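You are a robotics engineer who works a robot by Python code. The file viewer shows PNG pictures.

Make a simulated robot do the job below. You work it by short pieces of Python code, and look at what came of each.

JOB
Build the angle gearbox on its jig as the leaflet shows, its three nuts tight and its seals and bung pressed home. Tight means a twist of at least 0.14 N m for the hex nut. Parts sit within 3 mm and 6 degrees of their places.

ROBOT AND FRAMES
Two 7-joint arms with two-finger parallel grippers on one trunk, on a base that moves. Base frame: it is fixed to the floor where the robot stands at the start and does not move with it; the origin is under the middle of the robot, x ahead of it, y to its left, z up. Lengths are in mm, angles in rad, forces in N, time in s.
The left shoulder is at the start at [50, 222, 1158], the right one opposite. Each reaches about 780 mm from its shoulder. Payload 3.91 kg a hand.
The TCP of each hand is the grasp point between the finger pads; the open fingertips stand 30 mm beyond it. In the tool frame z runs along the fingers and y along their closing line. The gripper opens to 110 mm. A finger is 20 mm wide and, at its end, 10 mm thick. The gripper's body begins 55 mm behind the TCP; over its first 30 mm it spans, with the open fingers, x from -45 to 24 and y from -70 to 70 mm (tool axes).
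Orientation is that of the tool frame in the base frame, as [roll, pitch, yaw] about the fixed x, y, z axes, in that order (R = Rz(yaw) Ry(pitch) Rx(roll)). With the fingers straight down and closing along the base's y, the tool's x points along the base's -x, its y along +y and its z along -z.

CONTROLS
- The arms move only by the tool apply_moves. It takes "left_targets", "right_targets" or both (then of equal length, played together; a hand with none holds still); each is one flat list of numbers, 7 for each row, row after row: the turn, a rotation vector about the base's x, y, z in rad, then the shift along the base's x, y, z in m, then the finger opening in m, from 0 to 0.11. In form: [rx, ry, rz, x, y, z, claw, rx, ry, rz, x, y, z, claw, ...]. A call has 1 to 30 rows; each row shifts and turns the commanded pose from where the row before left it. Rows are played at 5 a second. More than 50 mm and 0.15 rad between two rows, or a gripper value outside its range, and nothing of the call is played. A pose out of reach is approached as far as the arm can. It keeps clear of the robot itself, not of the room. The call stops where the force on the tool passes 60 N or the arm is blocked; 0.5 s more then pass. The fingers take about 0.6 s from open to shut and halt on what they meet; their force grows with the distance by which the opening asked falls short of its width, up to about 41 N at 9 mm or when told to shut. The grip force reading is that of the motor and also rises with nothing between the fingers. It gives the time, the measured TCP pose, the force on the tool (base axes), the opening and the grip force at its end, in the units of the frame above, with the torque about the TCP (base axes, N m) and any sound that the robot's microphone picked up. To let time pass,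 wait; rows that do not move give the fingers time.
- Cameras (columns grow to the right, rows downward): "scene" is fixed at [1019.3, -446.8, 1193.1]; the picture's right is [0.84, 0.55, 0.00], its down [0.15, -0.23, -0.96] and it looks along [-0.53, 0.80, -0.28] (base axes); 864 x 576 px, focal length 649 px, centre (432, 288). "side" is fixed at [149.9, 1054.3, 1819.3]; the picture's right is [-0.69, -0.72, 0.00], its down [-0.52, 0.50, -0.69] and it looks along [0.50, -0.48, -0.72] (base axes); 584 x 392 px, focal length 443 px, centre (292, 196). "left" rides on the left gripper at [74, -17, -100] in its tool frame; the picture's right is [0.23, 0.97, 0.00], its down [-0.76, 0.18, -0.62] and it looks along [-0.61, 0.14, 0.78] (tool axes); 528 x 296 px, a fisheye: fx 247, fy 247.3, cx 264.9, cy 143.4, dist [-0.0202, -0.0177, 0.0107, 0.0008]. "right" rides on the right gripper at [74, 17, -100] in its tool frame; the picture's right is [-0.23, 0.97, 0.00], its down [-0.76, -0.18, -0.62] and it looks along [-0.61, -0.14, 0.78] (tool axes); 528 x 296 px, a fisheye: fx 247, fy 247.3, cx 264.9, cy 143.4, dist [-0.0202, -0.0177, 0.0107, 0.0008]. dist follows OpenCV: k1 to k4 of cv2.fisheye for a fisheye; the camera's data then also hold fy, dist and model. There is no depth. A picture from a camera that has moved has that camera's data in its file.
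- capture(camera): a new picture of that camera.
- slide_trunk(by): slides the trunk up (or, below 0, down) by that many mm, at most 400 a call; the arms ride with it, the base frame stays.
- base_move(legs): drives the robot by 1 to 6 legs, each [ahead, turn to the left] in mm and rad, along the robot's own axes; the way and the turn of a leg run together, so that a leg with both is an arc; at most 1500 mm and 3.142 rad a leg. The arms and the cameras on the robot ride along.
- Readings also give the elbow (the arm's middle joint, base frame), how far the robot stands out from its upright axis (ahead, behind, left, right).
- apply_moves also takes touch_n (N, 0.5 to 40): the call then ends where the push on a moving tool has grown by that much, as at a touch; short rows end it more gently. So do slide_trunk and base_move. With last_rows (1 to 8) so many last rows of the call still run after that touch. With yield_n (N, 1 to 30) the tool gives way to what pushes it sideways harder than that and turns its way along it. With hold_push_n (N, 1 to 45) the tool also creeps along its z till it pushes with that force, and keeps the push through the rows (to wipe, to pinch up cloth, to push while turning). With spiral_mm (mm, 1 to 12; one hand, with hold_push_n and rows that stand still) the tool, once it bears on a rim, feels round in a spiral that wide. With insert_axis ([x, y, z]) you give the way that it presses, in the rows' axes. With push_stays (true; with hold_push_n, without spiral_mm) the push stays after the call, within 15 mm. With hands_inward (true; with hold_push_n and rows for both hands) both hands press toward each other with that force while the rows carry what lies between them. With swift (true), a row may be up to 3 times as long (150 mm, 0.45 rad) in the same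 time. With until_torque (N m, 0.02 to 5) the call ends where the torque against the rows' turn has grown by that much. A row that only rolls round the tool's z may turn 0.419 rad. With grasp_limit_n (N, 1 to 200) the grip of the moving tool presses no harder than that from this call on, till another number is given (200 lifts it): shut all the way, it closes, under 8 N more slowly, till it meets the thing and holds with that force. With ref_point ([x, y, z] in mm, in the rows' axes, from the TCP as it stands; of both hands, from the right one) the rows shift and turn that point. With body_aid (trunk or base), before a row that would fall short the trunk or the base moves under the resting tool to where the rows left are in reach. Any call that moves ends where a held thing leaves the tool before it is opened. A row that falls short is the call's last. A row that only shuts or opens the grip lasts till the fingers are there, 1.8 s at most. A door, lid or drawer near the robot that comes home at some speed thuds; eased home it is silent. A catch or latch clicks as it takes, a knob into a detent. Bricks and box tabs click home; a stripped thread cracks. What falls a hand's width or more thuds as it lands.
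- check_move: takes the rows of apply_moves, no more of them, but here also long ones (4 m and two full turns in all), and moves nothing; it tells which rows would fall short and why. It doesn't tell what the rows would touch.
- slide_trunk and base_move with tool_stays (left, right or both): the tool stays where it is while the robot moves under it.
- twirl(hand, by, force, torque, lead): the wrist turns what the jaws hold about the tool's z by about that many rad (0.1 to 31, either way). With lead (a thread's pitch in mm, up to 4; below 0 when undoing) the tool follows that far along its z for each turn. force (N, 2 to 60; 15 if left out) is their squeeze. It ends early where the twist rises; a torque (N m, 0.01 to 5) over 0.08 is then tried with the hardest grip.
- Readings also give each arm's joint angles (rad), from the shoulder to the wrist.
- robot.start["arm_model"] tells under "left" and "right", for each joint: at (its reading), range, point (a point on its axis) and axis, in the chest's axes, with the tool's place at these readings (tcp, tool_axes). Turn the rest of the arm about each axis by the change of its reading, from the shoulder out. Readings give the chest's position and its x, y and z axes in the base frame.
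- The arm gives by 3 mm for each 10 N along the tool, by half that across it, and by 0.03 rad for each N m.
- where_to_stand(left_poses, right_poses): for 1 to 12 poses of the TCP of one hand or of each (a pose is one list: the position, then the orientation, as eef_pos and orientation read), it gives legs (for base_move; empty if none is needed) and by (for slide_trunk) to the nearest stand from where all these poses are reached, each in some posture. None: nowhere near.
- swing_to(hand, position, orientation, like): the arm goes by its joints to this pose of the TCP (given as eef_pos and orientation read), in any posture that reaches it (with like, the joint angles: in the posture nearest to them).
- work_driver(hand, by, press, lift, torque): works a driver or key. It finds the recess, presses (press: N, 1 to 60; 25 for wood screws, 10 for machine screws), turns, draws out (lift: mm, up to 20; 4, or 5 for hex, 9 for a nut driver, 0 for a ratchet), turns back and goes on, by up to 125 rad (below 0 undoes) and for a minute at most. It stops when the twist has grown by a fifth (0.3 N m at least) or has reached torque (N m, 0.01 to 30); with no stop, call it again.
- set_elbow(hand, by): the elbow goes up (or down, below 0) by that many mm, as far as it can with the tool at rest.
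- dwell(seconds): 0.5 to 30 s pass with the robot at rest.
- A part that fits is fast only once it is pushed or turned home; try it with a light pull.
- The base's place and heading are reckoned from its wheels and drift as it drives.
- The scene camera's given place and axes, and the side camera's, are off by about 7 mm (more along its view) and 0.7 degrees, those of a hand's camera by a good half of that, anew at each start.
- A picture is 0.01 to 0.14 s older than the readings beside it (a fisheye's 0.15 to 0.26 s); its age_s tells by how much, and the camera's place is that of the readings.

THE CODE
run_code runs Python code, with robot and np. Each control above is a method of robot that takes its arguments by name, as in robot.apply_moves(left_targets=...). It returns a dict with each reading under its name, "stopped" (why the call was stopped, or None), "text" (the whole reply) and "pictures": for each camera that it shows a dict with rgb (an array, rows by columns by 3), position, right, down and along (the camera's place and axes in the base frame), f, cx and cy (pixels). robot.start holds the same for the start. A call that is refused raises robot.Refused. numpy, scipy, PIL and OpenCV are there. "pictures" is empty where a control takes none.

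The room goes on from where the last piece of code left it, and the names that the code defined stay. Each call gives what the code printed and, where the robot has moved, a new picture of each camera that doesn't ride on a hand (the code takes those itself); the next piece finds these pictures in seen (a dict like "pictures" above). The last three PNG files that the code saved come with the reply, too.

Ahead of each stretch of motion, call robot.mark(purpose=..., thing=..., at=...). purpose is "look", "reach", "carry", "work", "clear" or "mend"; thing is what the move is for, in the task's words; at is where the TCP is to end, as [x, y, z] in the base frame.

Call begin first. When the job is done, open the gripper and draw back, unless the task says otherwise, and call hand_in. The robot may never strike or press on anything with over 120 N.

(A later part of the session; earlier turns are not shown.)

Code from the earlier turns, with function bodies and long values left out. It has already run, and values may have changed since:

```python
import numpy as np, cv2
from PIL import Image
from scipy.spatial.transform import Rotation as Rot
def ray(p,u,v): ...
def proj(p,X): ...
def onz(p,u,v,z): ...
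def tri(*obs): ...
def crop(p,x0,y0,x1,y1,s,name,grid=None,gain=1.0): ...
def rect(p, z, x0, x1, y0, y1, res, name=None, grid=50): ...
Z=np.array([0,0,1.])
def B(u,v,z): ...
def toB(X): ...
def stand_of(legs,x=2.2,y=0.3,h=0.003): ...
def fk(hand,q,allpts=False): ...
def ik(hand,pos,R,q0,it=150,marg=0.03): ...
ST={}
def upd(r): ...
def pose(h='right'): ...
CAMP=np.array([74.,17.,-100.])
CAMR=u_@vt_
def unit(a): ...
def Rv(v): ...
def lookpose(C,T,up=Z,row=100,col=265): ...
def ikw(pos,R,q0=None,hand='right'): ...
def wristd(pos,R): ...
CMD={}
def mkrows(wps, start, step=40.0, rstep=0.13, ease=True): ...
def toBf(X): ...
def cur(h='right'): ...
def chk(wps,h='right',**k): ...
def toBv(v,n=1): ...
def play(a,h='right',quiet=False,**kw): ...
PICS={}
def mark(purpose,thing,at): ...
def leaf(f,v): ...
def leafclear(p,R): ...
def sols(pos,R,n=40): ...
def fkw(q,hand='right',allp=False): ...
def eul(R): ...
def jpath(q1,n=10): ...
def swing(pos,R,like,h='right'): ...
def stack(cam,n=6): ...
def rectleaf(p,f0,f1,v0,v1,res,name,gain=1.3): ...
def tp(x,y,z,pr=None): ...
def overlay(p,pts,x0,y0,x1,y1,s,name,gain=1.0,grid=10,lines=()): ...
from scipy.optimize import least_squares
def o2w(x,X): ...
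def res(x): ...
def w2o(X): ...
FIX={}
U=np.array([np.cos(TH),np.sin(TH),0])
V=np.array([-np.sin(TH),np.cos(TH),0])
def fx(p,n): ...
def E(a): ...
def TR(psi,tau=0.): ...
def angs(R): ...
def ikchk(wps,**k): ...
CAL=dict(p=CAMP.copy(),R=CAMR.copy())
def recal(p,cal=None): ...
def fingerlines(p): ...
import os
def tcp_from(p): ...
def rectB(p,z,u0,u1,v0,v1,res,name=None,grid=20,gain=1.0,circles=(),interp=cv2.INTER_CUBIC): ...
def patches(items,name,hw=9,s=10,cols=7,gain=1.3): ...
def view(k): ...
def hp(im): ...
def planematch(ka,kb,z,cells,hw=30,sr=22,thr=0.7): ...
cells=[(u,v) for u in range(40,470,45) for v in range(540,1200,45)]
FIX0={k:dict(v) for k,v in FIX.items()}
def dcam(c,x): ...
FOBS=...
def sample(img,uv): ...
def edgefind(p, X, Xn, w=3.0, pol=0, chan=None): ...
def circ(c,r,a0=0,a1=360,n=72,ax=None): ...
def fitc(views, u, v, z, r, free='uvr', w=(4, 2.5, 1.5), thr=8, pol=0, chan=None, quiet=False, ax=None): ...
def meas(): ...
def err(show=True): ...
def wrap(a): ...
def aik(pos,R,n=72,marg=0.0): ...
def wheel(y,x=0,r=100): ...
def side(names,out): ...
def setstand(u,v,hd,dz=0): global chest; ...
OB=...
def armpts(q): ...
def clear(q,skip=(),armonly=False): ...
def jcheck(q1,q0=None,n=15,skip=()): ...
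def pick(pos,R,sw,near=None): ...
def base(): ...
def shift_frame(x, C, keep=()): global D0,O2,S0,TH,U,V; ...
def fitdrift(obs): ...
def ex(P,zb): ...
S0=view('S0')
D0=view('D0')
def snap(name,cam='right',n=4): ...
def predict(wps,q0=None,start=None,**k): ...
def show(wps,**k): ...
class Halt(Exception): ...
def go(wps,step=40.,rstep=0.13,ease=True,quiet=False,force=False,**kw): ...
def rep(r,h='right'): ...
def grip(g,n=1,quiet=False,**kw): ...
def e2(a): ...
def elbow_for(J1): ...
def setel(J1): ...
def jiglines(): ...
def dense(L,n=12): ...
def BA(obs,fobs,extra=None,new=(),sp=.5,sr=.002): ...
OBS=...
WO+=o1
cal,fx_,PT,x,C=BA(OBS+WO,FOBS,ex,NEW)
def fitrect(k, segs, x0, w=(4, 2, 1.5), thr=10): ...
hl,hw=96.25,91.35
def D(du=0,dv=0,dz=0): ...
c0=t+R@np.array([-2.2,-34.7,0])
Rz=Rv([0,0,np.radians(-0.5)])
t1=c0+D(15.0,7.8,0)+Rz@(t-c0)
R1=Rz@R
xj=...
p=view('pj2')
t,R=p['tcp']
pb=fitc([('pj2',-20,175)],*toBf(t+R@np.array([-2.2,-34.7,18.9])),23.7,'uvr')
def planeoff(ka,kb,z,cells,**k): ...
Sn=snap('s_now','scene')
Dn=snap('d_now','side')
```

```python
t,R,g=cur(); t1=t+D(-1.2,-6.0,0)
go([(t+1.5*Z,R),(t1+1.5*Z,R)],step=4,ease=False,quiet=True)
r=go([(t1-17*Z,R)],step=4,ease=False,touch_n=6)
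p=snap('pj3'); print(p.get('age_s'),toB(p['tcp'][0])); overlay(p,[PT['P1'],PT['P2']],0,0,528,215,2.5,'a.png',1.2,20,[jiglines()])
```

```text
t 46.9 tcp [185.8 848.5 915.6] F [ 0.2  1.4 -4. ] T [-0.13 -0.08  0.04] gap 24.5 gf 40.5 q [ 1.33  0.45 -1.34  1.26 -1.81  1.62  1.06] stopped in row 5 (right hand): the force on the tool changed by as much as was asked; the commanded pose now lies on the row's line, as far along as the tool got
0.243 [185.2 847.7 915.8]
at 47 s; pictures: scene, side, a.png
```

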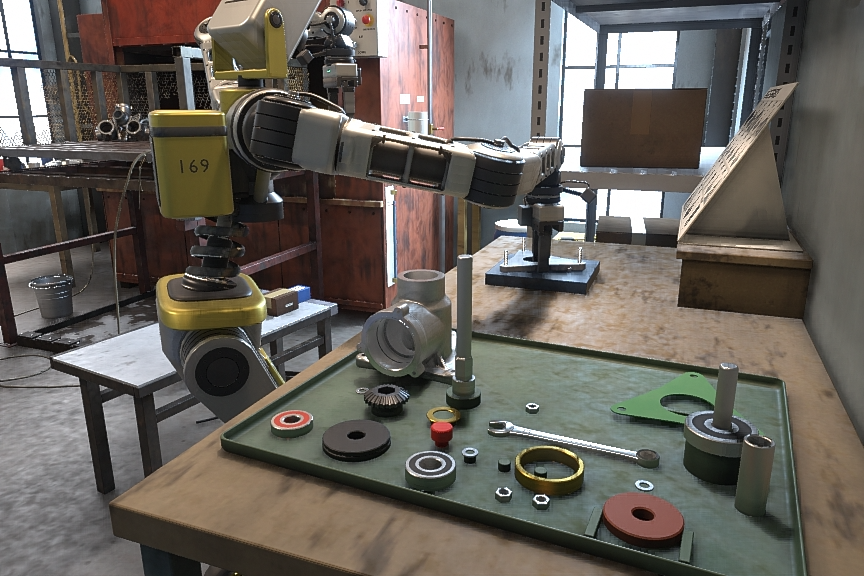

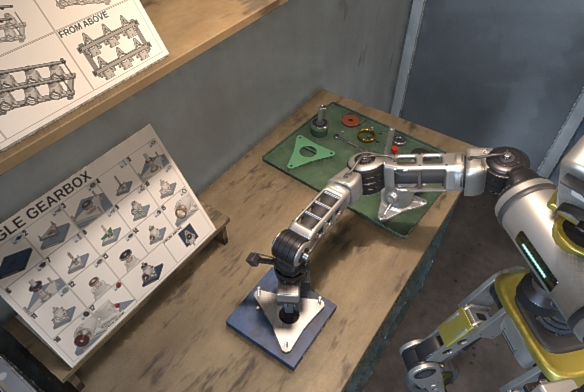

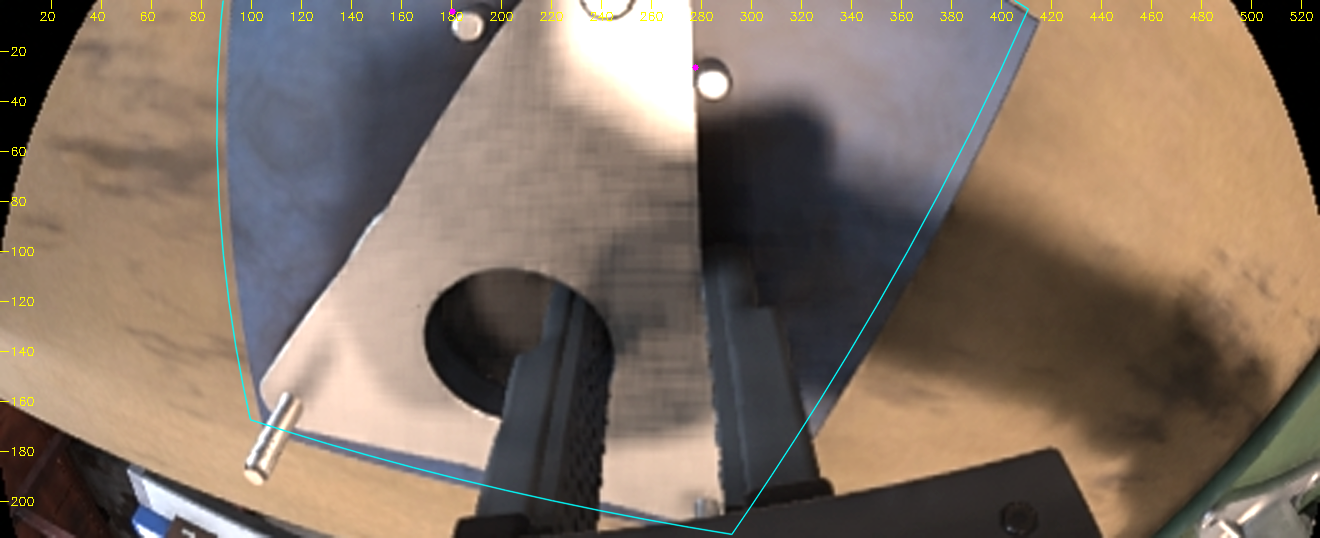

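```python
Sn=snap('s_now','scene'); crop(Sn,490,240,600,295,7,'a.png',gain=1.2)
p=view('pj3'); t,R=p['tcp']; pb=fitc([('pj3',-20,175)],*toBf(t+R@np.array([-2.2,-34.7,18.9])),23.7,'uvr')
xj=fitrect('pj3',[((-80,hw),(45,hw),(0,1),30),((-40,-hw),(92,-hw),(0,-1),30),((hl,-89),(hl,-80),(1,0),10),((-hl,60),(-hl,20),(-1,0),10)],[185.9,877.8,0.014,881])
pins=[toBf(onz(p,*q,xj[3]+8.7)) for q in((284.2,33),(186.3,9.7))]; print(np.round(pins,1))
rectB(p,pb[2],190,260,830,930,0.17,'b.png',grid=10,circles=[(q[0],q[1],3) for q in pins]); side(['a.png','b.png'],'c.png')
```

```text
{'u': 166.01, 'v': 876.86, 'z': 896.96, 'r': 23.58} n 72 med 0.16 inl 0.99
pj3 [186.0521 876.5982   0.0112 881.8322] 69 0.17
[[238.5 852.7 890.5]
 [237.9 902.6 890.5]]
at 47 s; pictures: c.png
```

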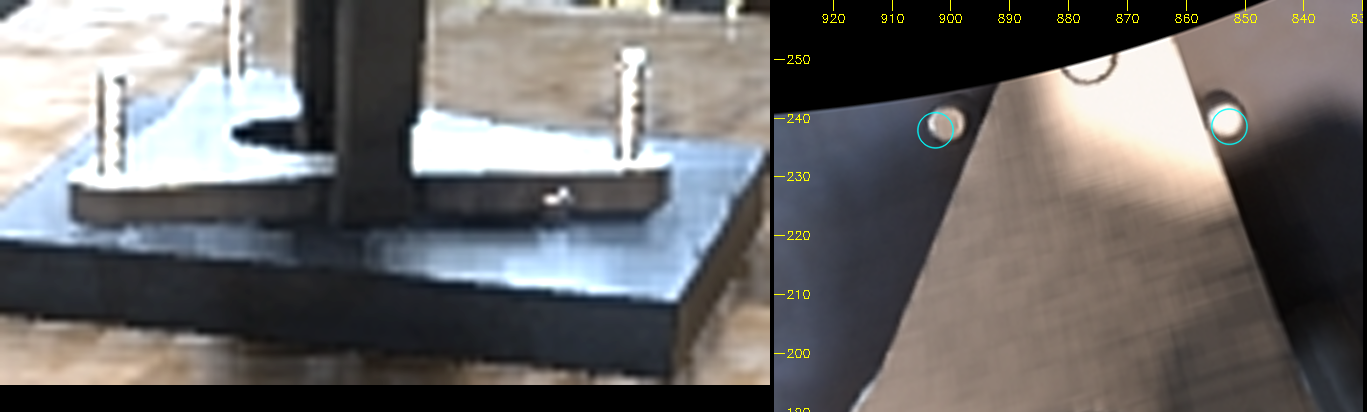

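```python
t,R,g=cur(); c0=B(*pb[:3]); ref=c0-p['tcp'][0]
r=play([[0,0,np.radians(1.4),0,0,0,0]],ref_point=[float(x) for x in ref]); CMD.pop('right',None)
r=play([[0,0,0,0,0,0,0]]*5,hold_push_n=10)
p=snap('pj4'); t,R=p['tcp']; print(toB(t),angs(R)); pb=fitc([('pj4',-20,175)],*toBf(t+R@np.array([-2.2,-34.7,18.9])),23.7,'uvr')
Sn=snap('s_now','scene'); crop(Sn,490,240,600,295,7,'a.png',gain=1.2)
rectB(p,pb[2],190,260,830,930,0.17,'b.png',grid=10,circles=[(q[0],q[1],3) for q in pins]); side(['a.png','b.png'],'c.png')
```

```text
t 47.5 tcp [187.  847.7 914.8] F [ 0.7  0.5 -5.1] T [-0.04 -0.05 -0.07] gap 24.5 gf 40.8 q [ 1.33  0.45 -1.34  1.26 -1.81  1.62  1.04] 
t 48.7 tcp [187.2 847.7 914.7] F [-0.6 -0.7  3.9] T [-0.31 -0.09 -0.03] gap 24.5 gf 41.5 q [ 1.34  0.45 -1.34  1.26 -1.82  1.62  1.04] 
[186.1 847.2 915.1] (np.float64(30.7), np.float64(0.15), np.float64(0.25))
{'u': 166.67, 'v': 875.98, 'z': 896.07, 'r': 23.47} n 72 med 0.17 inl 1.0
at 49 s; pictures: scene, side, c.png
```

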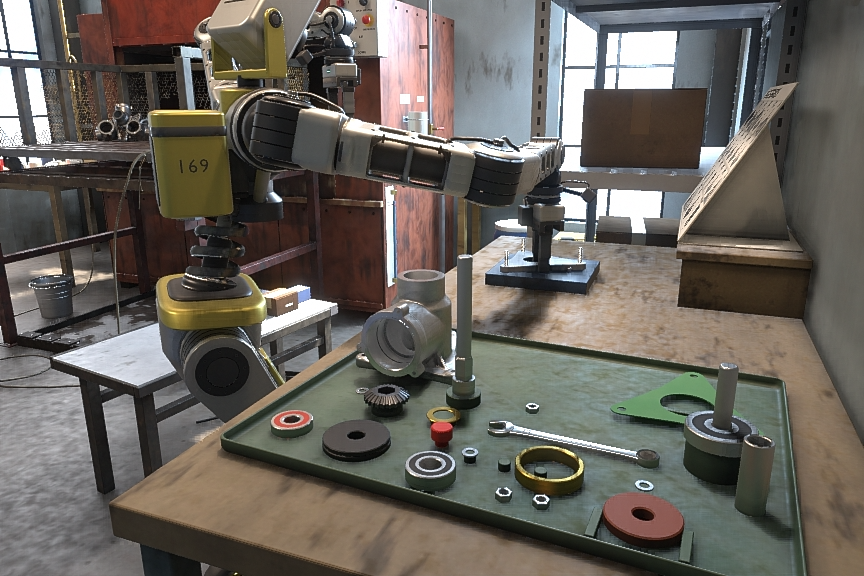

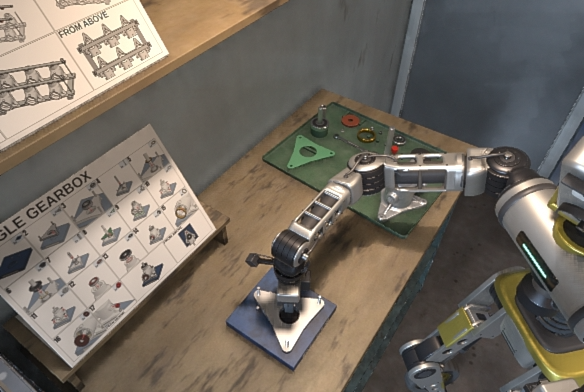

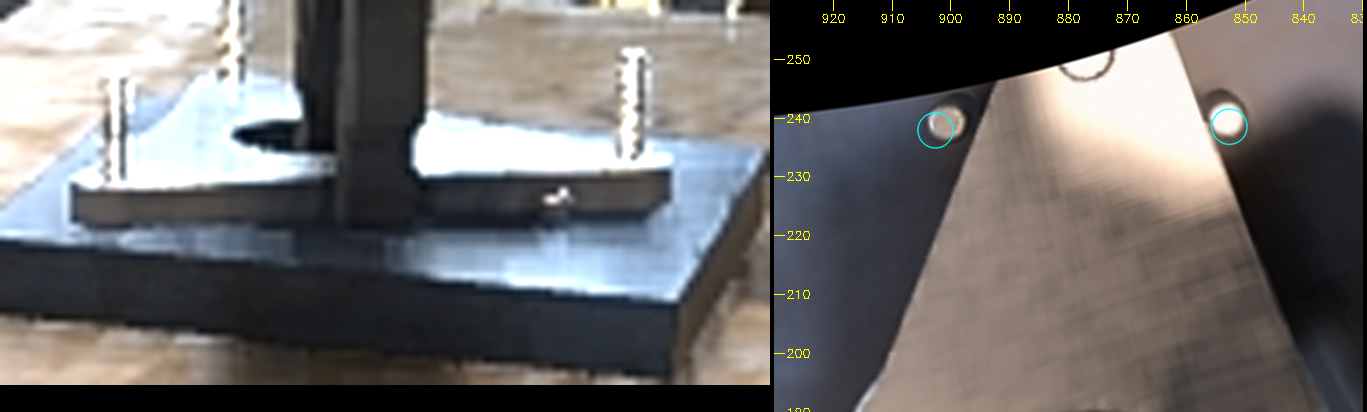

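```python
def go(wps,step=40.,rstep=0.13,ease=True,quiet=False,force=False,rest=0,pre=None,**kw):
    a,Q,worst,cl,pp=predict(wps,step=step,rstep=rstep,ease=ease)
    if not force and (worst>2 or cl[0]<20):
        show(wps,step=step,rstep=rstep,ease=ease); raise Halt('path not safe')
    if rest: a=np.vstack([a]+[[0,0,0,0,0,0,a[-1,6]]]*rest)
    r=play(a,'right',quiet,**kw)
    if 'out of reach' in r['text'] or (r['stopped'] and not any(k in kw for k in('touch_n','until_torque','spiral_mm'))):
        CMD.pop('right',None)
        if quiet: rep(r)
        raise Halt('stopped: '+str(r['stopped']))
    return r
t,R,g=cur(); mark('clear','cover plate',t+60*Z)
grip(42); p=snap('pj5')
go([(t+62*Z-15*V,R,58)],step=25,rest=2); p=snap('pj6'); err()
Sn=snap('s_pl','scene'); crop(Sn,490,240,600,295,7,'a.png',gain=1.2)
crop(p,60,0,400,215,2.2,'b.png',20,1.2); side(['a.png','b.png'],'c.png')
```

```text
t 50.1 tcp [187.5 847.8 915.2] F [-0.3  1.   0.2] T [0.   0.01 0.02] gap 42.3 gf 0.0 q [ 1.34  0.45 -1.34  1.26 -1.81  1.62  1.04] 
t 51.2 tcp [185.9 831.9 972.4] F [-0.2 -0.1  0.1] T [ 0.03 -0.04  0.02] gap 58.1 gf 0.1 q [ 1.41  0.51 -1.3   1.36 -1.75  1.73  1.07] 
meas [185.4 830.9 972.6] [31.02  0.12  0.03] err [-1.8 -1.9 -4.1] [0.0045 0.0026 0.0068]
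at 51 s; pictures: scene, side, c.png
```

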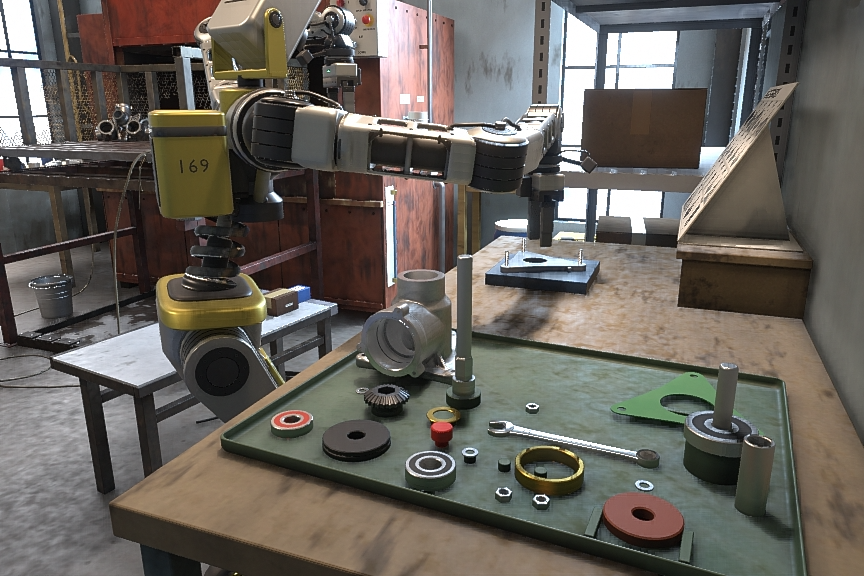

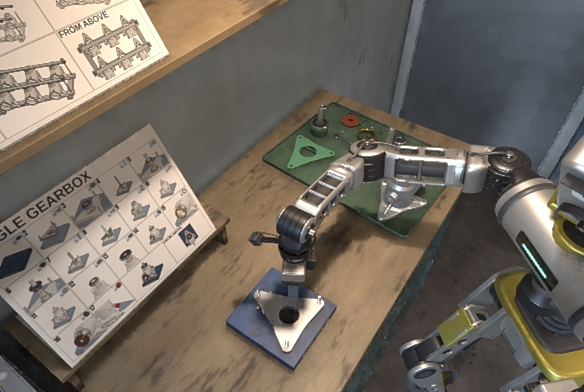

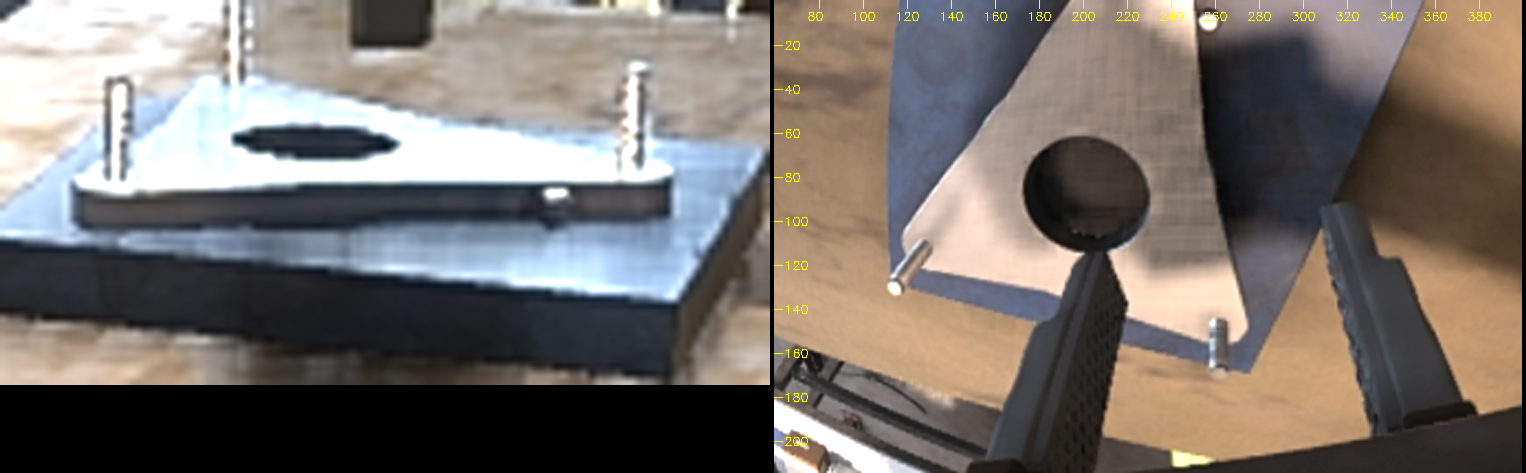

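```python
def best():
    t,R=meas(); t2,R2=pose(); return (t+t2+R@np.array([0.5,0.6,0.3]))/2,Rv(Rot.from_matrix(R2@R.T).as_rotvec()/2)@R
def sync(): CMD['right']=best()
sync()
def pj(k,X): return tuple(proj(view(k),X)[0])
N=[('P1','pj2',291.7,34.7),('J2','pj2',412,11.3),('P1','pj3',284.2,33),('P2','pj3',186.3,9.7),('J2','pj3',414.3,7),('P1','pj5',*pj('pj5',B(238.5,852.7,890.5))),('P2','pj5',*pj('pj5',B(237.9,902.6,890.5))),
('P1','pj6',256.5,8),('J3','pj6',275.7,169),('J4','pj6',113,125),('sB2','pj6',114,130),('sC2','pj6',260.7,168.5),('sB2','s_pl',506.5,251),('sC2','s_pl',523,238),('sA2','s_pl',580.7,249.3),('gA','plate5',460,99.3),('hB','plate5',81.7,137)]
for k in('pj6','pj5','jig2'):
    g=PICS[k]['gap']/2
    for x,s in((9.2,-1),(-9.2,-1),(9.2,1),(-9.2,1)): N.append(('f%d%d'%(np.sign(x),s),k,*pj(k,tp(x,s*g,30,PICS[k]['tcp']))))
patches([(a+k[:6],PICS[k],(u,v)) for a,k,u,v in N],'a.png',gain=1.6)
```

```text
at 51 s; pictures: a.png
```

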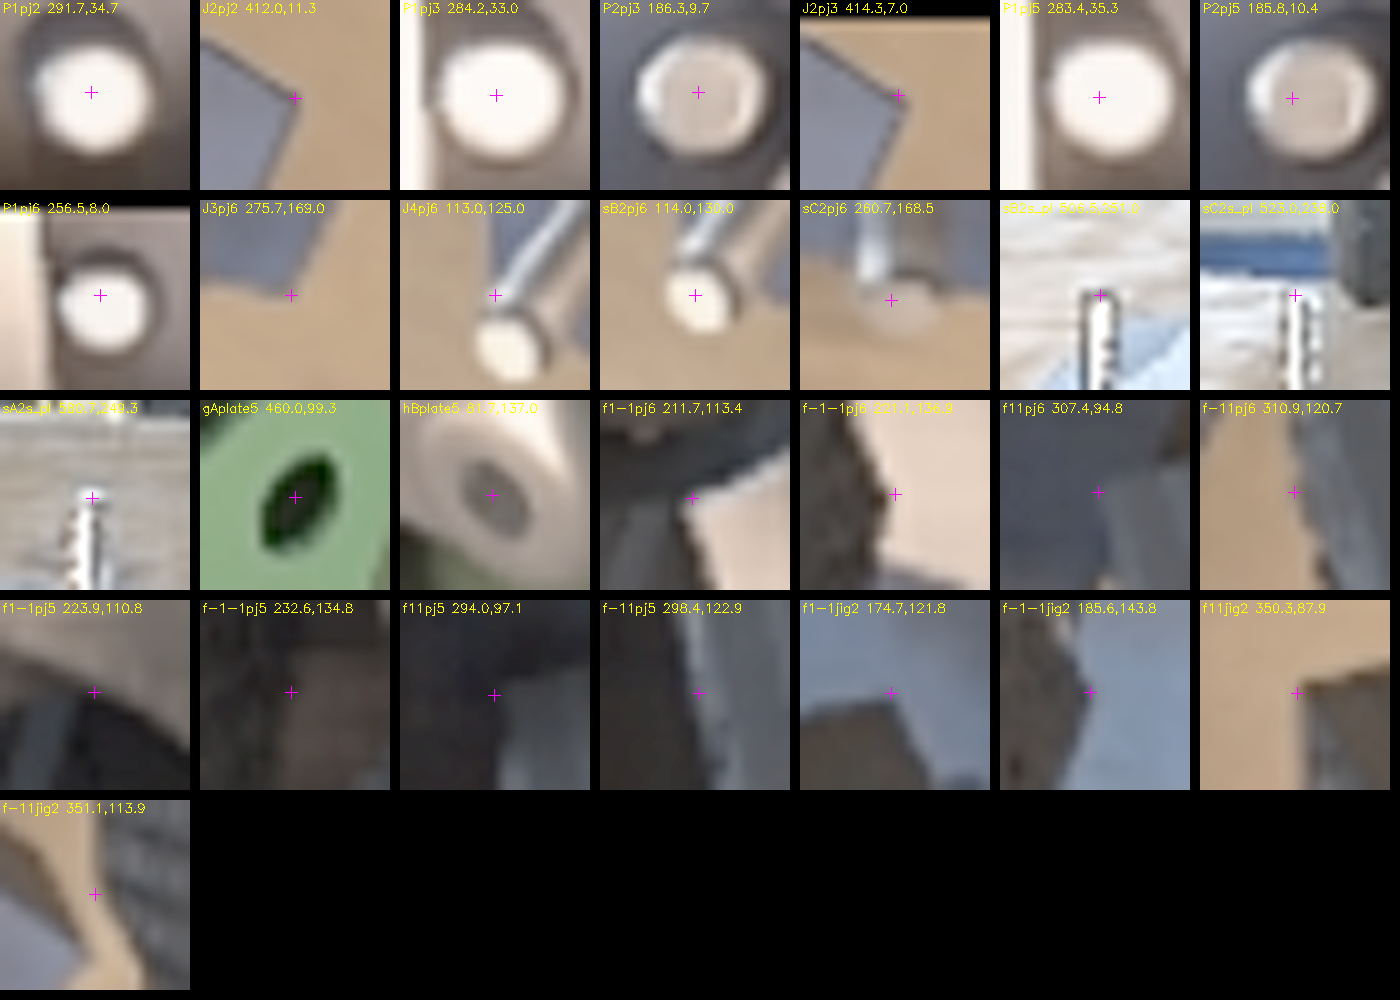

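```python
import inspect
OBS+=[('P1','pj2',292.2,35.6),('J2','pj2',412.6,11.5),('P1','pj3',284.8,33.5),('P2','pj3',186.6,10.2),('J2','pj3',415.2,7.4),('P1','pj5',284.7,35.3),('P2','pj5',187.7,10.5),('P1','pj6',256.9,9.5),('J3','pj6',274.9,169.1),('sB2','pj6',114.3,130.5),('sC2','pj6',261.6,169.3),('sC2','s_pl',506.5,251),('sB2','s_pl',523.3,237.8)]
FOBS+=[((9.2,-29.05,30),210.8,114.3),((-9.2,-29.05,30),220.3,137.2),((9.2,29.05,30),307.7,93.8)]
STALE={'jig1','jig2','tray1b','plate3','plate4','pj1'}
def BA(obs,fobs,extra=None,new=()):
    names=sorted(set(o[0] for o in obs)); names=[n for n in names if sum(o[0]==n for o in obs)>1]; obs=[o for o in obs if o[0] in names]
    ks=sorted(set(o[1] for o in obs)); hk=[k for k in ks if 'tcp' in PICS[k]]; C=np.r_[ST['robot x, y, heading'][:2],0]
    sg=np.array([[2.5]*3+[.008]*3 if k in STALE else [.6]*3+[.003]*3 for k in hk]); X0=[]
    isw=np.array([n[0]=='w' and n[1]!='a' for n in names]); nh=len(hk)
    for n,w_ in zip(names,isw):
        oo=[o for o in obs if o[0]==n]
        X0.append(onz(view(oo[0][1]),oo[0][2],oo[0][3],856) if w_ else tri(*[(view(o[1]),o[2],o[3]) for o in oo])[0])
    X0=np.array(X0); byk={k:([names.index(o[0]) for o in obs if o[1]==k],np.array([o[2:4] for o in obs if o[1]==k])) for k in ks}
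    def unpack(x):
        cal=dict(p=CAMP+x[:3],R=Rv(x[3:6])@CAMR); fx_={'scene':dcam(FIX0['scene'],x[6:12]),'side':dcam(FIX0['side'],x[12:18])}
        return cal,fx_,x[18],x[22:22+6*nh].reshape(-1,6),X0+x[22+6*nh:].reshape(-1,3)
    def res(x,parts=False):
        cal,fx_,zb,dp,X=unpack(x); r={}; Xn=(X-C)@Rv([0,0,x[21]]).T+C+np.array([x[19],x[20],0])
        for k in ks:
            if k in hk:
                t,R=PICS[k]['tcp']; d=dp[hk.index(k)]; p=dict(PICS[k]); p['tcp']=(t+d[:3],Rv(d[3:])@R); p=recal(p,cal)
            else: p=fx_['scene' if PICS[k]['rgb'].shape[0]==576 else 'side']
            idx,uv=byk[k]; r[k]=((proj(p,(Xn if k in new else X)[idx])-uv)/np.where(isw[idx],0.7,0.4)[:,None]).ravel()
        p=dict(PICS['tray1b']); p['tcp']=(np.zeros(3),np.eye(3)); p=recal(p,cal)
        r['fing']=((proj(p,[f[0] for f in fobs])-np.array([f[1:] for f in fobs]))/0.5).ravel()
        r['plane']=(X[isw,2]-856-zb)/0.1
        r['prior']=np.r_[x[:3]/4,x[3:6]/0.007,x[6:9]/12,x[9:12]/0.015,x[12:15]/12,x[15:18]/0.015,x[19:22]/[50,50,.1],(dp/sg).ravel()]
        if extra: r['extra']=extra(dict(zip(names,X)),zb)
        return r if parts else np.concatenate(list(r.values()))
    n=22+6*nh+3*len(names); sc=np.ones(n); sc[3:6]=sc[9:12]=sc[15:18]=0.003; sc[21]=0.003
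    for i in range(nh): sc[22+6*i+3:22+6*i+6]=0.003
    s=least_squares(res,np.zeros(n),x_scale=sc,loss='soft_l1',f_scale=1.5,max_nfev=25)
    cal,fx_,zb,dp,X=unpack(s.x); r=res(s.x,True); cov=np.linalg.inv(s.jac.T@s.jac); sd=np.sqrt(np.diag(cov))
    print({k:round(float(np.sqrt(np.mean(v**2))),2) for k,v in r.items()}); print('cam',s.x[:6].round(4),'sd',sd[:6].round(4),'zb',round(856+zb,2),sd[18].round(2),'drift',s.x[19:22].round(4),sd[19:22].round(4)); print('fing',(r['fing']*.5).round(1))
    for k,d in zip(hk,dp): print(' ',k,toBv(d[:3]),toBv(d[3:],4),end=';')
    print()
    return cal,fx_,{n:x for n,x,w in zip(names,X,isw) if not w},s.x[19:22],C
cellsL=[(u,v) for u in range(40,330,50) for v in range(1010,1200,50)]+[(u,v) for u in range(40,330,50) for v in range(560,760,50)]
WO=[o for o in WO if 'pj1' not in o[0]]
for ka,kb in[('pj3','pj6'),('pj6','jig1'),('pj6','D0')]:
    o=planematch(ka,kb,856,cellsL,hw=24,sr=10,thr=0.75); print(ka,kb,len(o)//2); WO+=o
NEW=['plate2','plate3','plate4','plate5','pj1','pj2','pj3','pj4','pj5','pj6']
cal,fx_,PT,x,C=BA(OBS+WO,FOBS,ex,NEW); CAL.update(cal); FIX.update(fx_); shift_frame(x,C,keep=NEW)
print(base(),{k:toB(v).tolist() for k,v in PT.items()})
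for vs,fr in(([('pj5',-20,175)],'uvr'),([('pj6',-170,170)],'uvr'),([('pj5',-20,175),('pj6',-170,170)],'uvzr')): fitc(vs,168,881,893.5,23.6,fr,w=(8,4,2,1.5),pol=1)
```

```text
pj3 pj6 9
pj6 jig1 0
pj6 D0 4
{'D0': 0.43, 'S0': 0.61, 'jig1': 0.17, 'jig2': 0.26, 'pj1': 0.15, 'pj2': 0.25, 'pj3': 0.28, 'pj5': 0.37, 'pj6': 0.23, 'plate2': 0.59, 'plate3': 0.25, 'plate4': 0.07, 's_pl': 0.54, 'tray1b': 0.37, 'fing': 0.78, 'plane': 0.02, 'prior': 0.59, 'extra': 0.05}
cam [ 3.3499  1.8936  4.8283 -0.0038 -0.0027 -0.008 ] sd [0.4668 0.4728 0.4554 0.0025 0.0031 0.0024] zb 857.75 1.03 drift [ 0.4652 -7.1352  0.0071] [1.8204 2.5775 0.0039]
fing [-0.4 -0.3 -0.2  0.2 -0.   0.1  0.1  0.4  0.5 -0.9  0.6 -0.1 -0.3  0.4]
  jig1 [ 1.4 -0.5  0.2] [ 0.0005 -0.0075  0.    ];  jig2 [-1.1  0.7 -0.4] [ 0.0003 -0.0123  0.0054];  pj1 [-1.4 -3.8  1.6] [-0.0047  0.0014  0.0229];  pj2 [ 0.2 -0.7  0.1] [-0.0003 -0.0002 -0.0002];  pj3 [ 0.1  0.2 -0.1] [-0.0003  0.0003 -0.0001];  pj5 [-0.1  0.6  0.4] [ 0.0007 -0.0004  0.0007];  pj6 [ 0.1  0.2 -0.3] [0.0013 0.0003 0.0006];  plate2 [-0.4 -0.2 -0.4] [-0.001  -0.001  -0.0003];  plate3 [0.6 0.1 0.4] [-0.0002  0.0001  0.0083];  plate4 [0.6 0.5 2.8] [ 0.0002 -0.0003  0.0018];  tray1b [0.  0.4 0.9] [0.0052 0.0045 0.001 ];
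(array([-293.8,  572.7]), np.float64(45.3)) {'J1': [284.3, 970.5, 882.2], 'J2': [284.6, 789.8, 882.2], 'J3': [93.9, 790.8, 882.2], 'J4': [94.3, 971.3, 882.2], 'P1': [241.2, 855.6, 891.4], 'P2': [241.1, 904.8, 891.4], 'bu': [230.5, 193.0, 881.0], 'gA': [467.1, 444.1, 871.1], 'gB': [393.9, 320.1, 871.0], 'gC': [521.7, 311.6, 871.1], 'hB': [188.9, 341.8, 872.9], 'ht': [129.3, 387.6, 980.0], 'pc': [296.7, 371.2, 886.2], 'rb': [70.0, 168.0, 871.0], 'sA': [301.9, 461.3, 913.9], 'sB': [229.1, 336.7, 913.9], 'sB2': [129.7, 944.5, 923.4], 'sC': [357.0, 328.6, 913.9], 'sC2': [127.9, 815.9, 922.8], 'sh': [219.9, 291.6, 1034.8], 'wa3': [427.4, 189.1, 861.9]}
{'u': 169.66, 'v': 879.14, 'z': 893.5, 'r': 23.66} n 63 med 0.14 inl 0.95
{'u': 168.78, 'v': 879.65, 'z': 893.5, 'r': 23.85} n 71 med 0.11 inl 1.0
{'u': 167.1, 'v': 879.74, 'z': 890.16, 'r': 24.11} n 136 med 0.22 inl 0.85
at 51 s; pictures: none, as the robot has not moved
```

```python
sync()
ZT=860.3
POS={}
for k,(u,v,z,r) in dict(gbear=(243,139,874.3,23.3),redb=(70,168,869.5,21),bseal=(150,165,872,31),rseal=(430,133,874,30),shim=(216,238,872,17),bung=(230.5,193,881,10),ring=(346,172,874,31)).items():
    print(k,end=' '); POS[k]=fitc(['S0'],u,v,z,r,'uvr',w=(6,3,2))
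print('gear',tri((S0,385.7,389.3),(view('plate2'),114.7,137.5))[0] is not None,toB(tri((S0,385.7,389.3),(view('plate2'),114.7,137.5))[0]))
OB.pop('plate'); OB['jig']=(169,880,95,924); OB['shaft']=(220,292,9,1035)
def gclear(Q,skip=()):
    return min(clear(q,skip=tuple(skip)+('tray',)) for q in Q)
_show=show
def show(wps,skip=(),**k):
    r=_show(wps,**k); Q=predict(wps,**k)[1]; print('   hand clear',gclear(Q,skip)); return r
gb=B(*POS['gbear'][:2],874.3+30-6.5); Rb=TR(-75)
wps=[(B(300,620,990),TR(5),62),(B(345,330,985),TR(-40),62),(gb+50*Z+25*U,Rb,62),(gb+35*Z,Rb,62)]
show(wps,skip=('jig',));
```

```text
gbear {'u': 241.9, 'v': 133.9, 'z': 874.3, 'r': 20.0} n 68 med 0.09 inl 0.85
redb {'u': 68.46, 'v': 169.88, 'z': 869.5, 'r': 22.15} n 70 med 0.23 inl 0.86
bseal {'u': 150.84, 'v': 160.17, 'z': 872.0, 'r': 33.83} n 70 med 0.22 inl 0.94
rseal {'u': 430.29, 'v': 126.14, 'z': 874.0, 'r': 30.26} n 61 med 0.16 inl 0.87
shim {'u': 220.97, 'v': 234.39, 'z': 872.0, 'r': 15.55} n 59 med 0.29 inl 0.64
bung {'u': 230.73, 'v': 193.36, 'z': 881.0, 'r': 10.23} n 66 med 0.16 inl 0.85
ring {'u': 345.7, 'v': 176.18, 'z': 874.0, 'r': 29.1} n 71 med 0.29 inl 0.65
gear True [146.  242.7 885.1]
rows 22 worst 0.1 arm clear (60, 'shaft') qend [ 1.27  2.21 -1.66  1.43 -1.34  1.28  1.26] margin [1.56 0.35 0.91 0.87 1.12 0.25 1.74] maxwd 496 elbow z 1119
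   hand clear (60, 'shaft')
at 51 s; pictures: none, as the robot has not moved
```

```python
mark('reach','grey bearing',gb); go(wps,rest=2); p=snap('b1'); err()
cb=fitc(['b1'],243,137,874.3,23.5,'uvr',w=(6,3,2))
overlay(p,[],0,0,528,215,2.5,'a.png',1.2,20,[circ(B(*cb[:3]),cb[3])])
```

```text
t 56.1 tcp [240.9 135.5 932.8] F [ 1.  -0.3 -0.2] T [0.01 0.01 0.  ] gap 62.5 gf 0.1 q [ 1.26  2.22 -1.65  1.44 -1.33  1.28  1.27] 
meas [239.5 136.2 932.9] [-75.17  -0.24  -0.04] err [-2.4  2.3  0.1] [ 0.0043  0.0005 -0.003 ]
{'u': 240.73, 'v': 137.82, 'z': 874.3, 'r': 21.45} n 63 med 0.43 inl 0.63
at 56 s; pictures: scene, side, a.png
```

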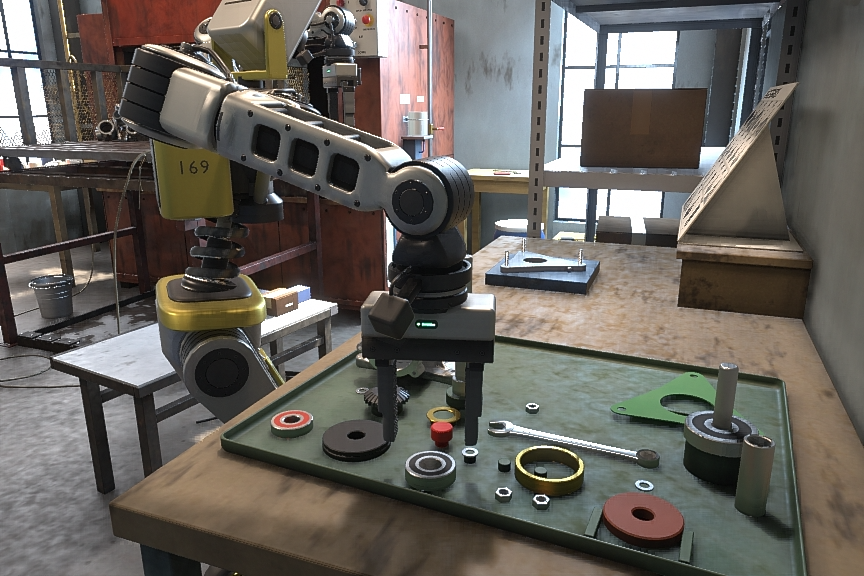

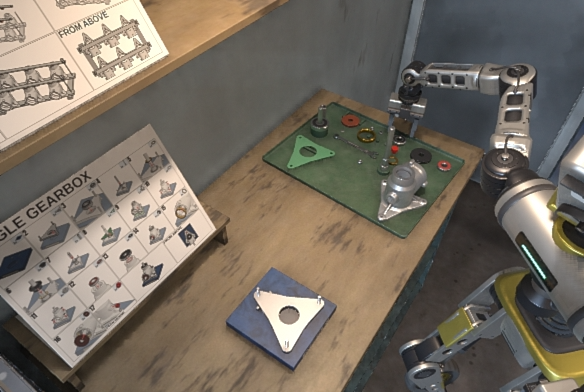

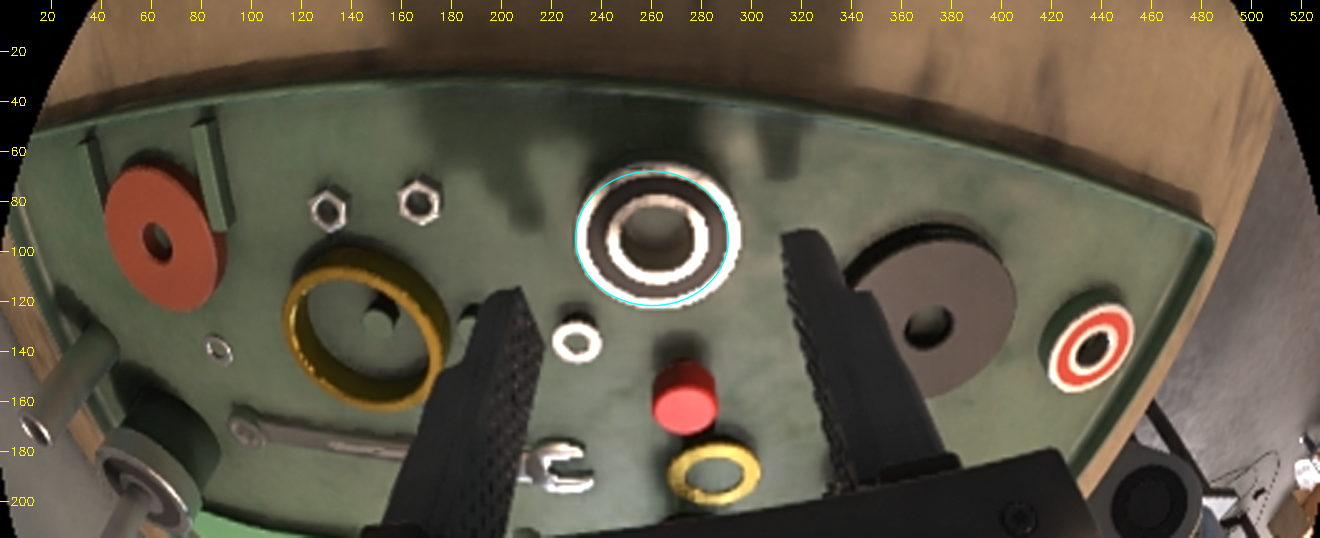

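```python
for r0,pol in((23.3,-1),(20,1),(14.3,-1)):
    fitc(['b1'],239.5,137,874.3,r0,'uvr',w=(2.5,2,1.5),pol=pol); fitc(['S0'],241.9,133.9,874.3,r0,'uvr',w=(1.5,1.2),pol=pol)
p=view('b1')
for nm,a,b in[('nut2',(167.2,80.3),(503.3,491.3)),('nut3',(130.5,83.7),(540.7,498.8)),('wash1',(229.8,136),(469.5,451.5)),('wash3',(87,139),(643.8,484.5)),('bung',(273.5,163.7),(441.4,426)),('shim',(284.7,189.5),(443,413.3)),('redb',(436,139),(291.7,418.8)),('bseal',(370.5,130),(355.8,434.3)),('rseal',(62.5,96),(642.5,513)),('tube',(13.5,172),(759,440.5)),('peg3',(151,128.5),(540,470)),('gbear',(262.3,94.7),(430.2,463.3))]:
    X,e=tri((p,*a),(S0,*b)); print(nm,toB(X),e)
rectB(p,868,40,540,90,260,0.4,'a.png',gain=1.2); im=np.array(Image.open('a.png')); Image.fromarray(np.rot90(im,-1)).save('a.png')
```

```text
{'u': 238.85, 'v': 137.39, 'z': 874.3, 'r': 23.09} n 71 med 0.22 inl 0.8
{'u': 241.9, 'v': 133.87, 'z': 874.3, 'r': 22.87} n 65 med 0.09 inl 1.0
{'u': 239.05, 'v': 137.36, 'z': 874.3, 'r': 19.85} n 72 med 0.14 inl 1.0
{'u': 241.9, 'v': 133.88, 'z': 874.3, 'r': 19.99} n 72 med 0.07 inl 1.0
{'u': 238.92, 'v': 137.57, 'z': 874.3, 'r': 14.21} n 72 med 0.14 inl 1.0
{'u': 241.92, 'v': 133.93, 'z': 874.3, 'r': 14.09} n 72 med 0.09 inl 1.0
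nut2 [312.4 130.5 863.1] [0.5, 0.5]
nut3 [345.9 131.5 863.2] [0.3, 0.3]
wash1 [264.9 180.  866.1] [0.2, 0.2]
wash3 [427.2 194.4 858. ] [0.7, 0.7]
bung [227.9 200.2 876.7] [0.2, 0.2]
shim [213.6 243.7 867.9] [0.0, 0.0]
redb [ 66.  173.  868.5] [0.8, 0.8]
bseal [146.6 167.4 868.2] [0.4, 0.4]
rseal [429.6 135.6 867.1] [0.7, 0.7]
tube [514.2 191.2 922.6] [0.0, 0.0]
peg3 [335.7 175.  864.3] [0.2, 0.2]
gbear [239.6 138.8 870.7] [0.5, 0.5]
at 56 s; pictures: a.png
```

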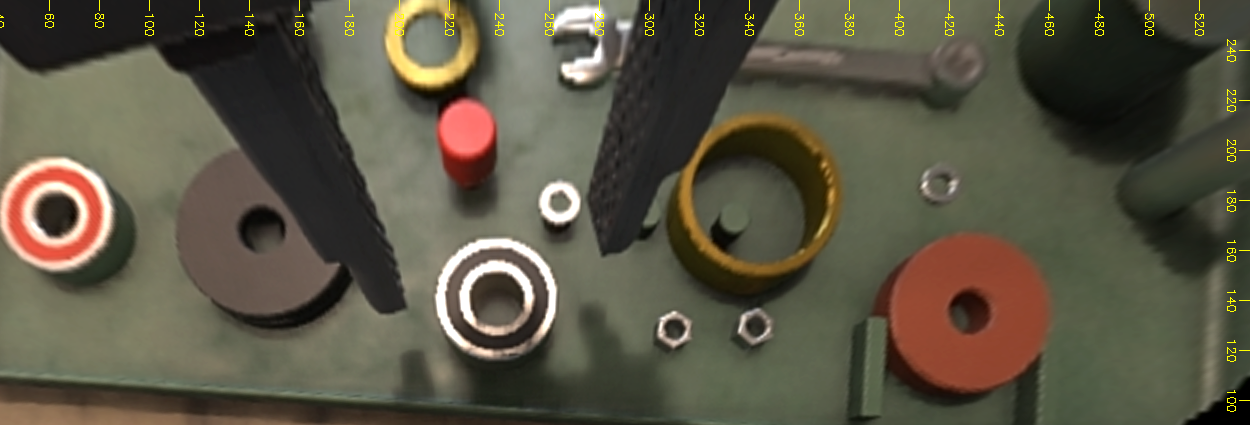

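```python
def rel(target,p):
    # command that takes the tool from the pose of picture p to target
    return cur()[0]+(target-p['tcp'][0])
gb=B(238.8,137.9,896.5); go([(rel(gb,p),cur()[1],60)],step=20,quiet=True); grip(0)
p=snap('b2'); err()
def inhand(k,r,z0,a0=0,a1=355,pol=0,free='uvz',c=(0,0),w=(3,2,1.5),**kw):
    p=view(k); t,R=p['tcp']; c0=toBf(t+R@np.array([c[0],c[1],z0])); x=fitc([(k,a0,a1)],*c0,r,free,pol=pol,w=w,**kw); X=R.T@(B(*x[:3])-t); print('   in tool',X.round(2)); return X,x
X,x=inhand('b2',20.05,23.5,pol=1); inhand('b2',14.2,23.5,pol=-1)
overlay(p,[],160,60,370,200,5,'a.png',1.0,20,[circ(B(*x[:3]),20.05)]+fingerlines(p))
```

```text
t 58.0 tcp [241.8 137.4 896.1] F [-0.5  0.1 -0.4] T [0.03 0.06 0.02] gap 45.0 gf 40.7 q [ 1.33  2.18 -1.78  1.43 -1.36  1.19  1.29] 
meas [240.1 138.6 896.3] [-75.17   0.02   0.1 ] err [-1.   3.1 -0. ] [-0.0007  0.0016 -0.003 ]
{'u': 240.84, 'v': 138.14, 'z': 873.86, 'r': 20.05} n 72 med 0.12 inl 1.0
   in tool [ 0.66 -0.6  22.49]
{'u': 240.74, 'v': 138.49, 'z': 873.4, 'r': 14.2} n 72 med 0.13 inl 1.0
   in tool [ 0.3  -0.59 22.95]
at 58 s; pictures: scene, side, a.png
```

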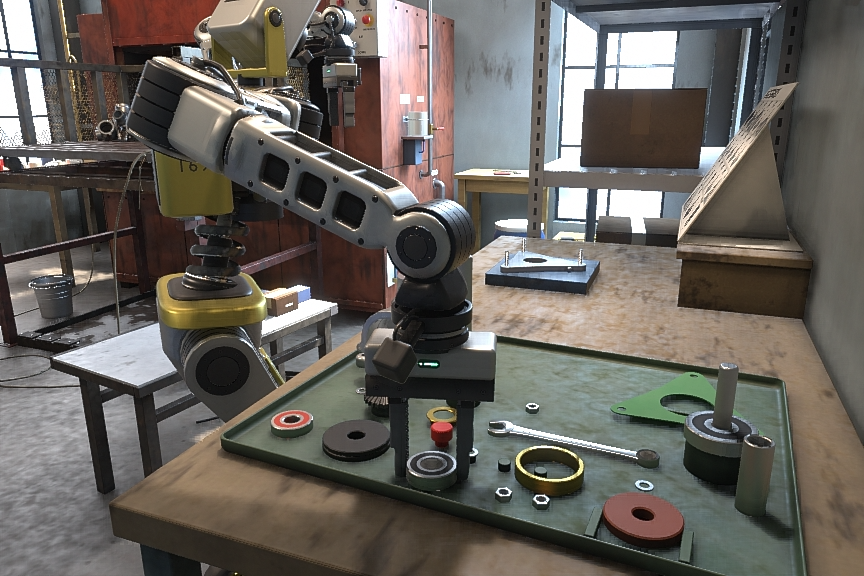

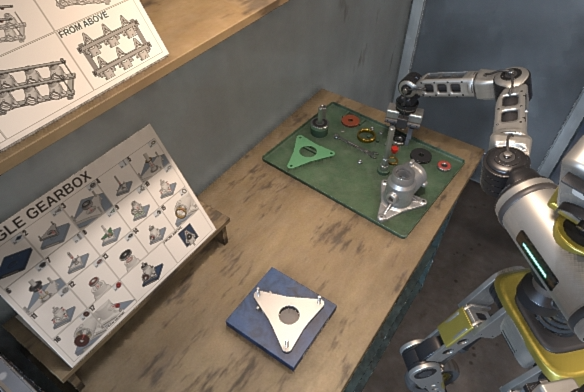

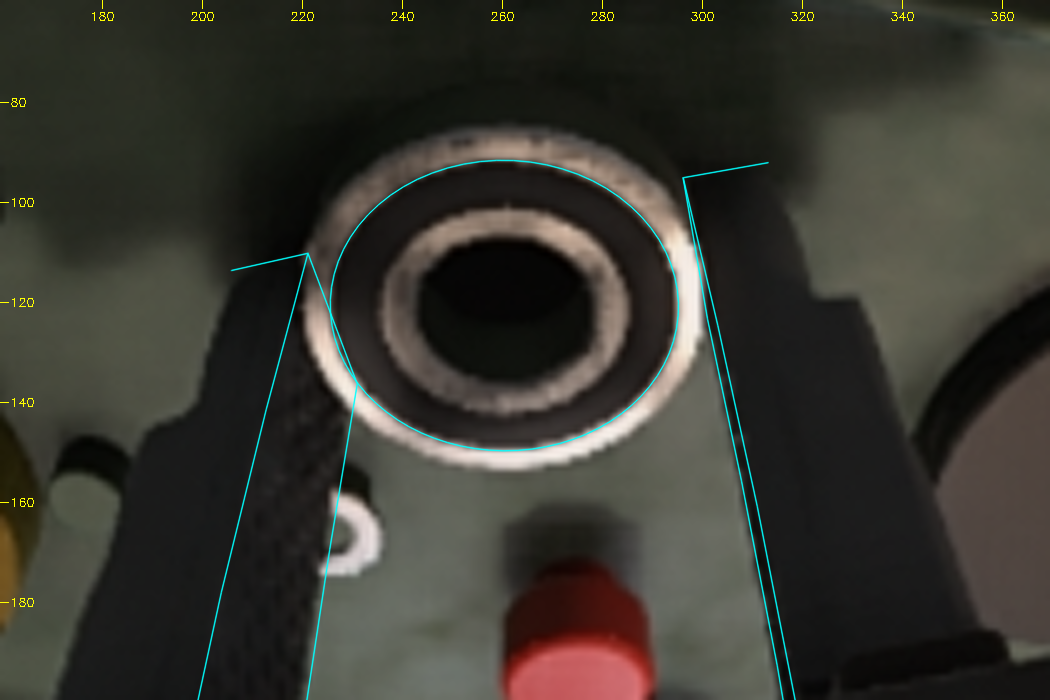

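```python
HX=np.array([0.5,-0.6,22.7]); AX=np.array([169.5,879.5]); ZP=894.
t,R,g=cur(); Rj=TR(100); hov=B(*AX,ZP+14+12)-Rj@HX
wps=[(t+35*Z,R),(B(330,220,985),TR(-45)),(B(340,450,990),TR(5)),(B(230,780,975),TR(75)),(hov+12*Z,Rj),(hov,Rj)]
show(wps,skip=('jig',)); mark('carry','grey bearing',hov-19*Z); go(wps,rest=2); p=snap('b3'); err()
X,x=inhand('b3',20.05,22.7,pol=1)
c=fitc([('b3',35,165)],*AX,ZP,23.6,'uv',pol=1,w=(6,3,2))
overlay(p,[],60,0,460,215,3,'a.png',1.0,20,[circ(B(*x[:3]),20.05),circ(B(*c[:3]),23.6),jiglines()])
```

```text
rows 25 worst 0.2 arm clear (59, 'shaft') qend [ 1.38  0.35 -1.32  1.2  -1.8   1.67 -0.15] margin [1.56 0.36 0.86 0.91 1.06 0.25 1.73] maxwd 506 elbow z 1108
   hand clear (59, 'shaft')
t 63.5 tcp [168.5 879.9 942.7] F [ 0.  -0.3 -2.1] T [-0.02  0.   -0.03] gap 45.0 gf 41.6 q [ 1.39  0.35 -1.34  1.19 -1.79  1.66 -0.15] 
meas [167.6 880.  941.2] [100.25   0.27  -0.19] err [-2.6  0.9 -1.5] [0.0041 0.0041 0.0043]
{'u': 166.8, 'v': 880.8, 'z': 918.98, 'r': 20.05} n 72 med 0.13 inl 0.97
   in tool [ 0.84 -0.54 22.24]
{'u': 170.99, 'v': 879.3, 'z': 894.0, 'r': 23.6} n 55 med 0.15 inl 0.91
at 64 s; pictures: scene, side, a.png
```

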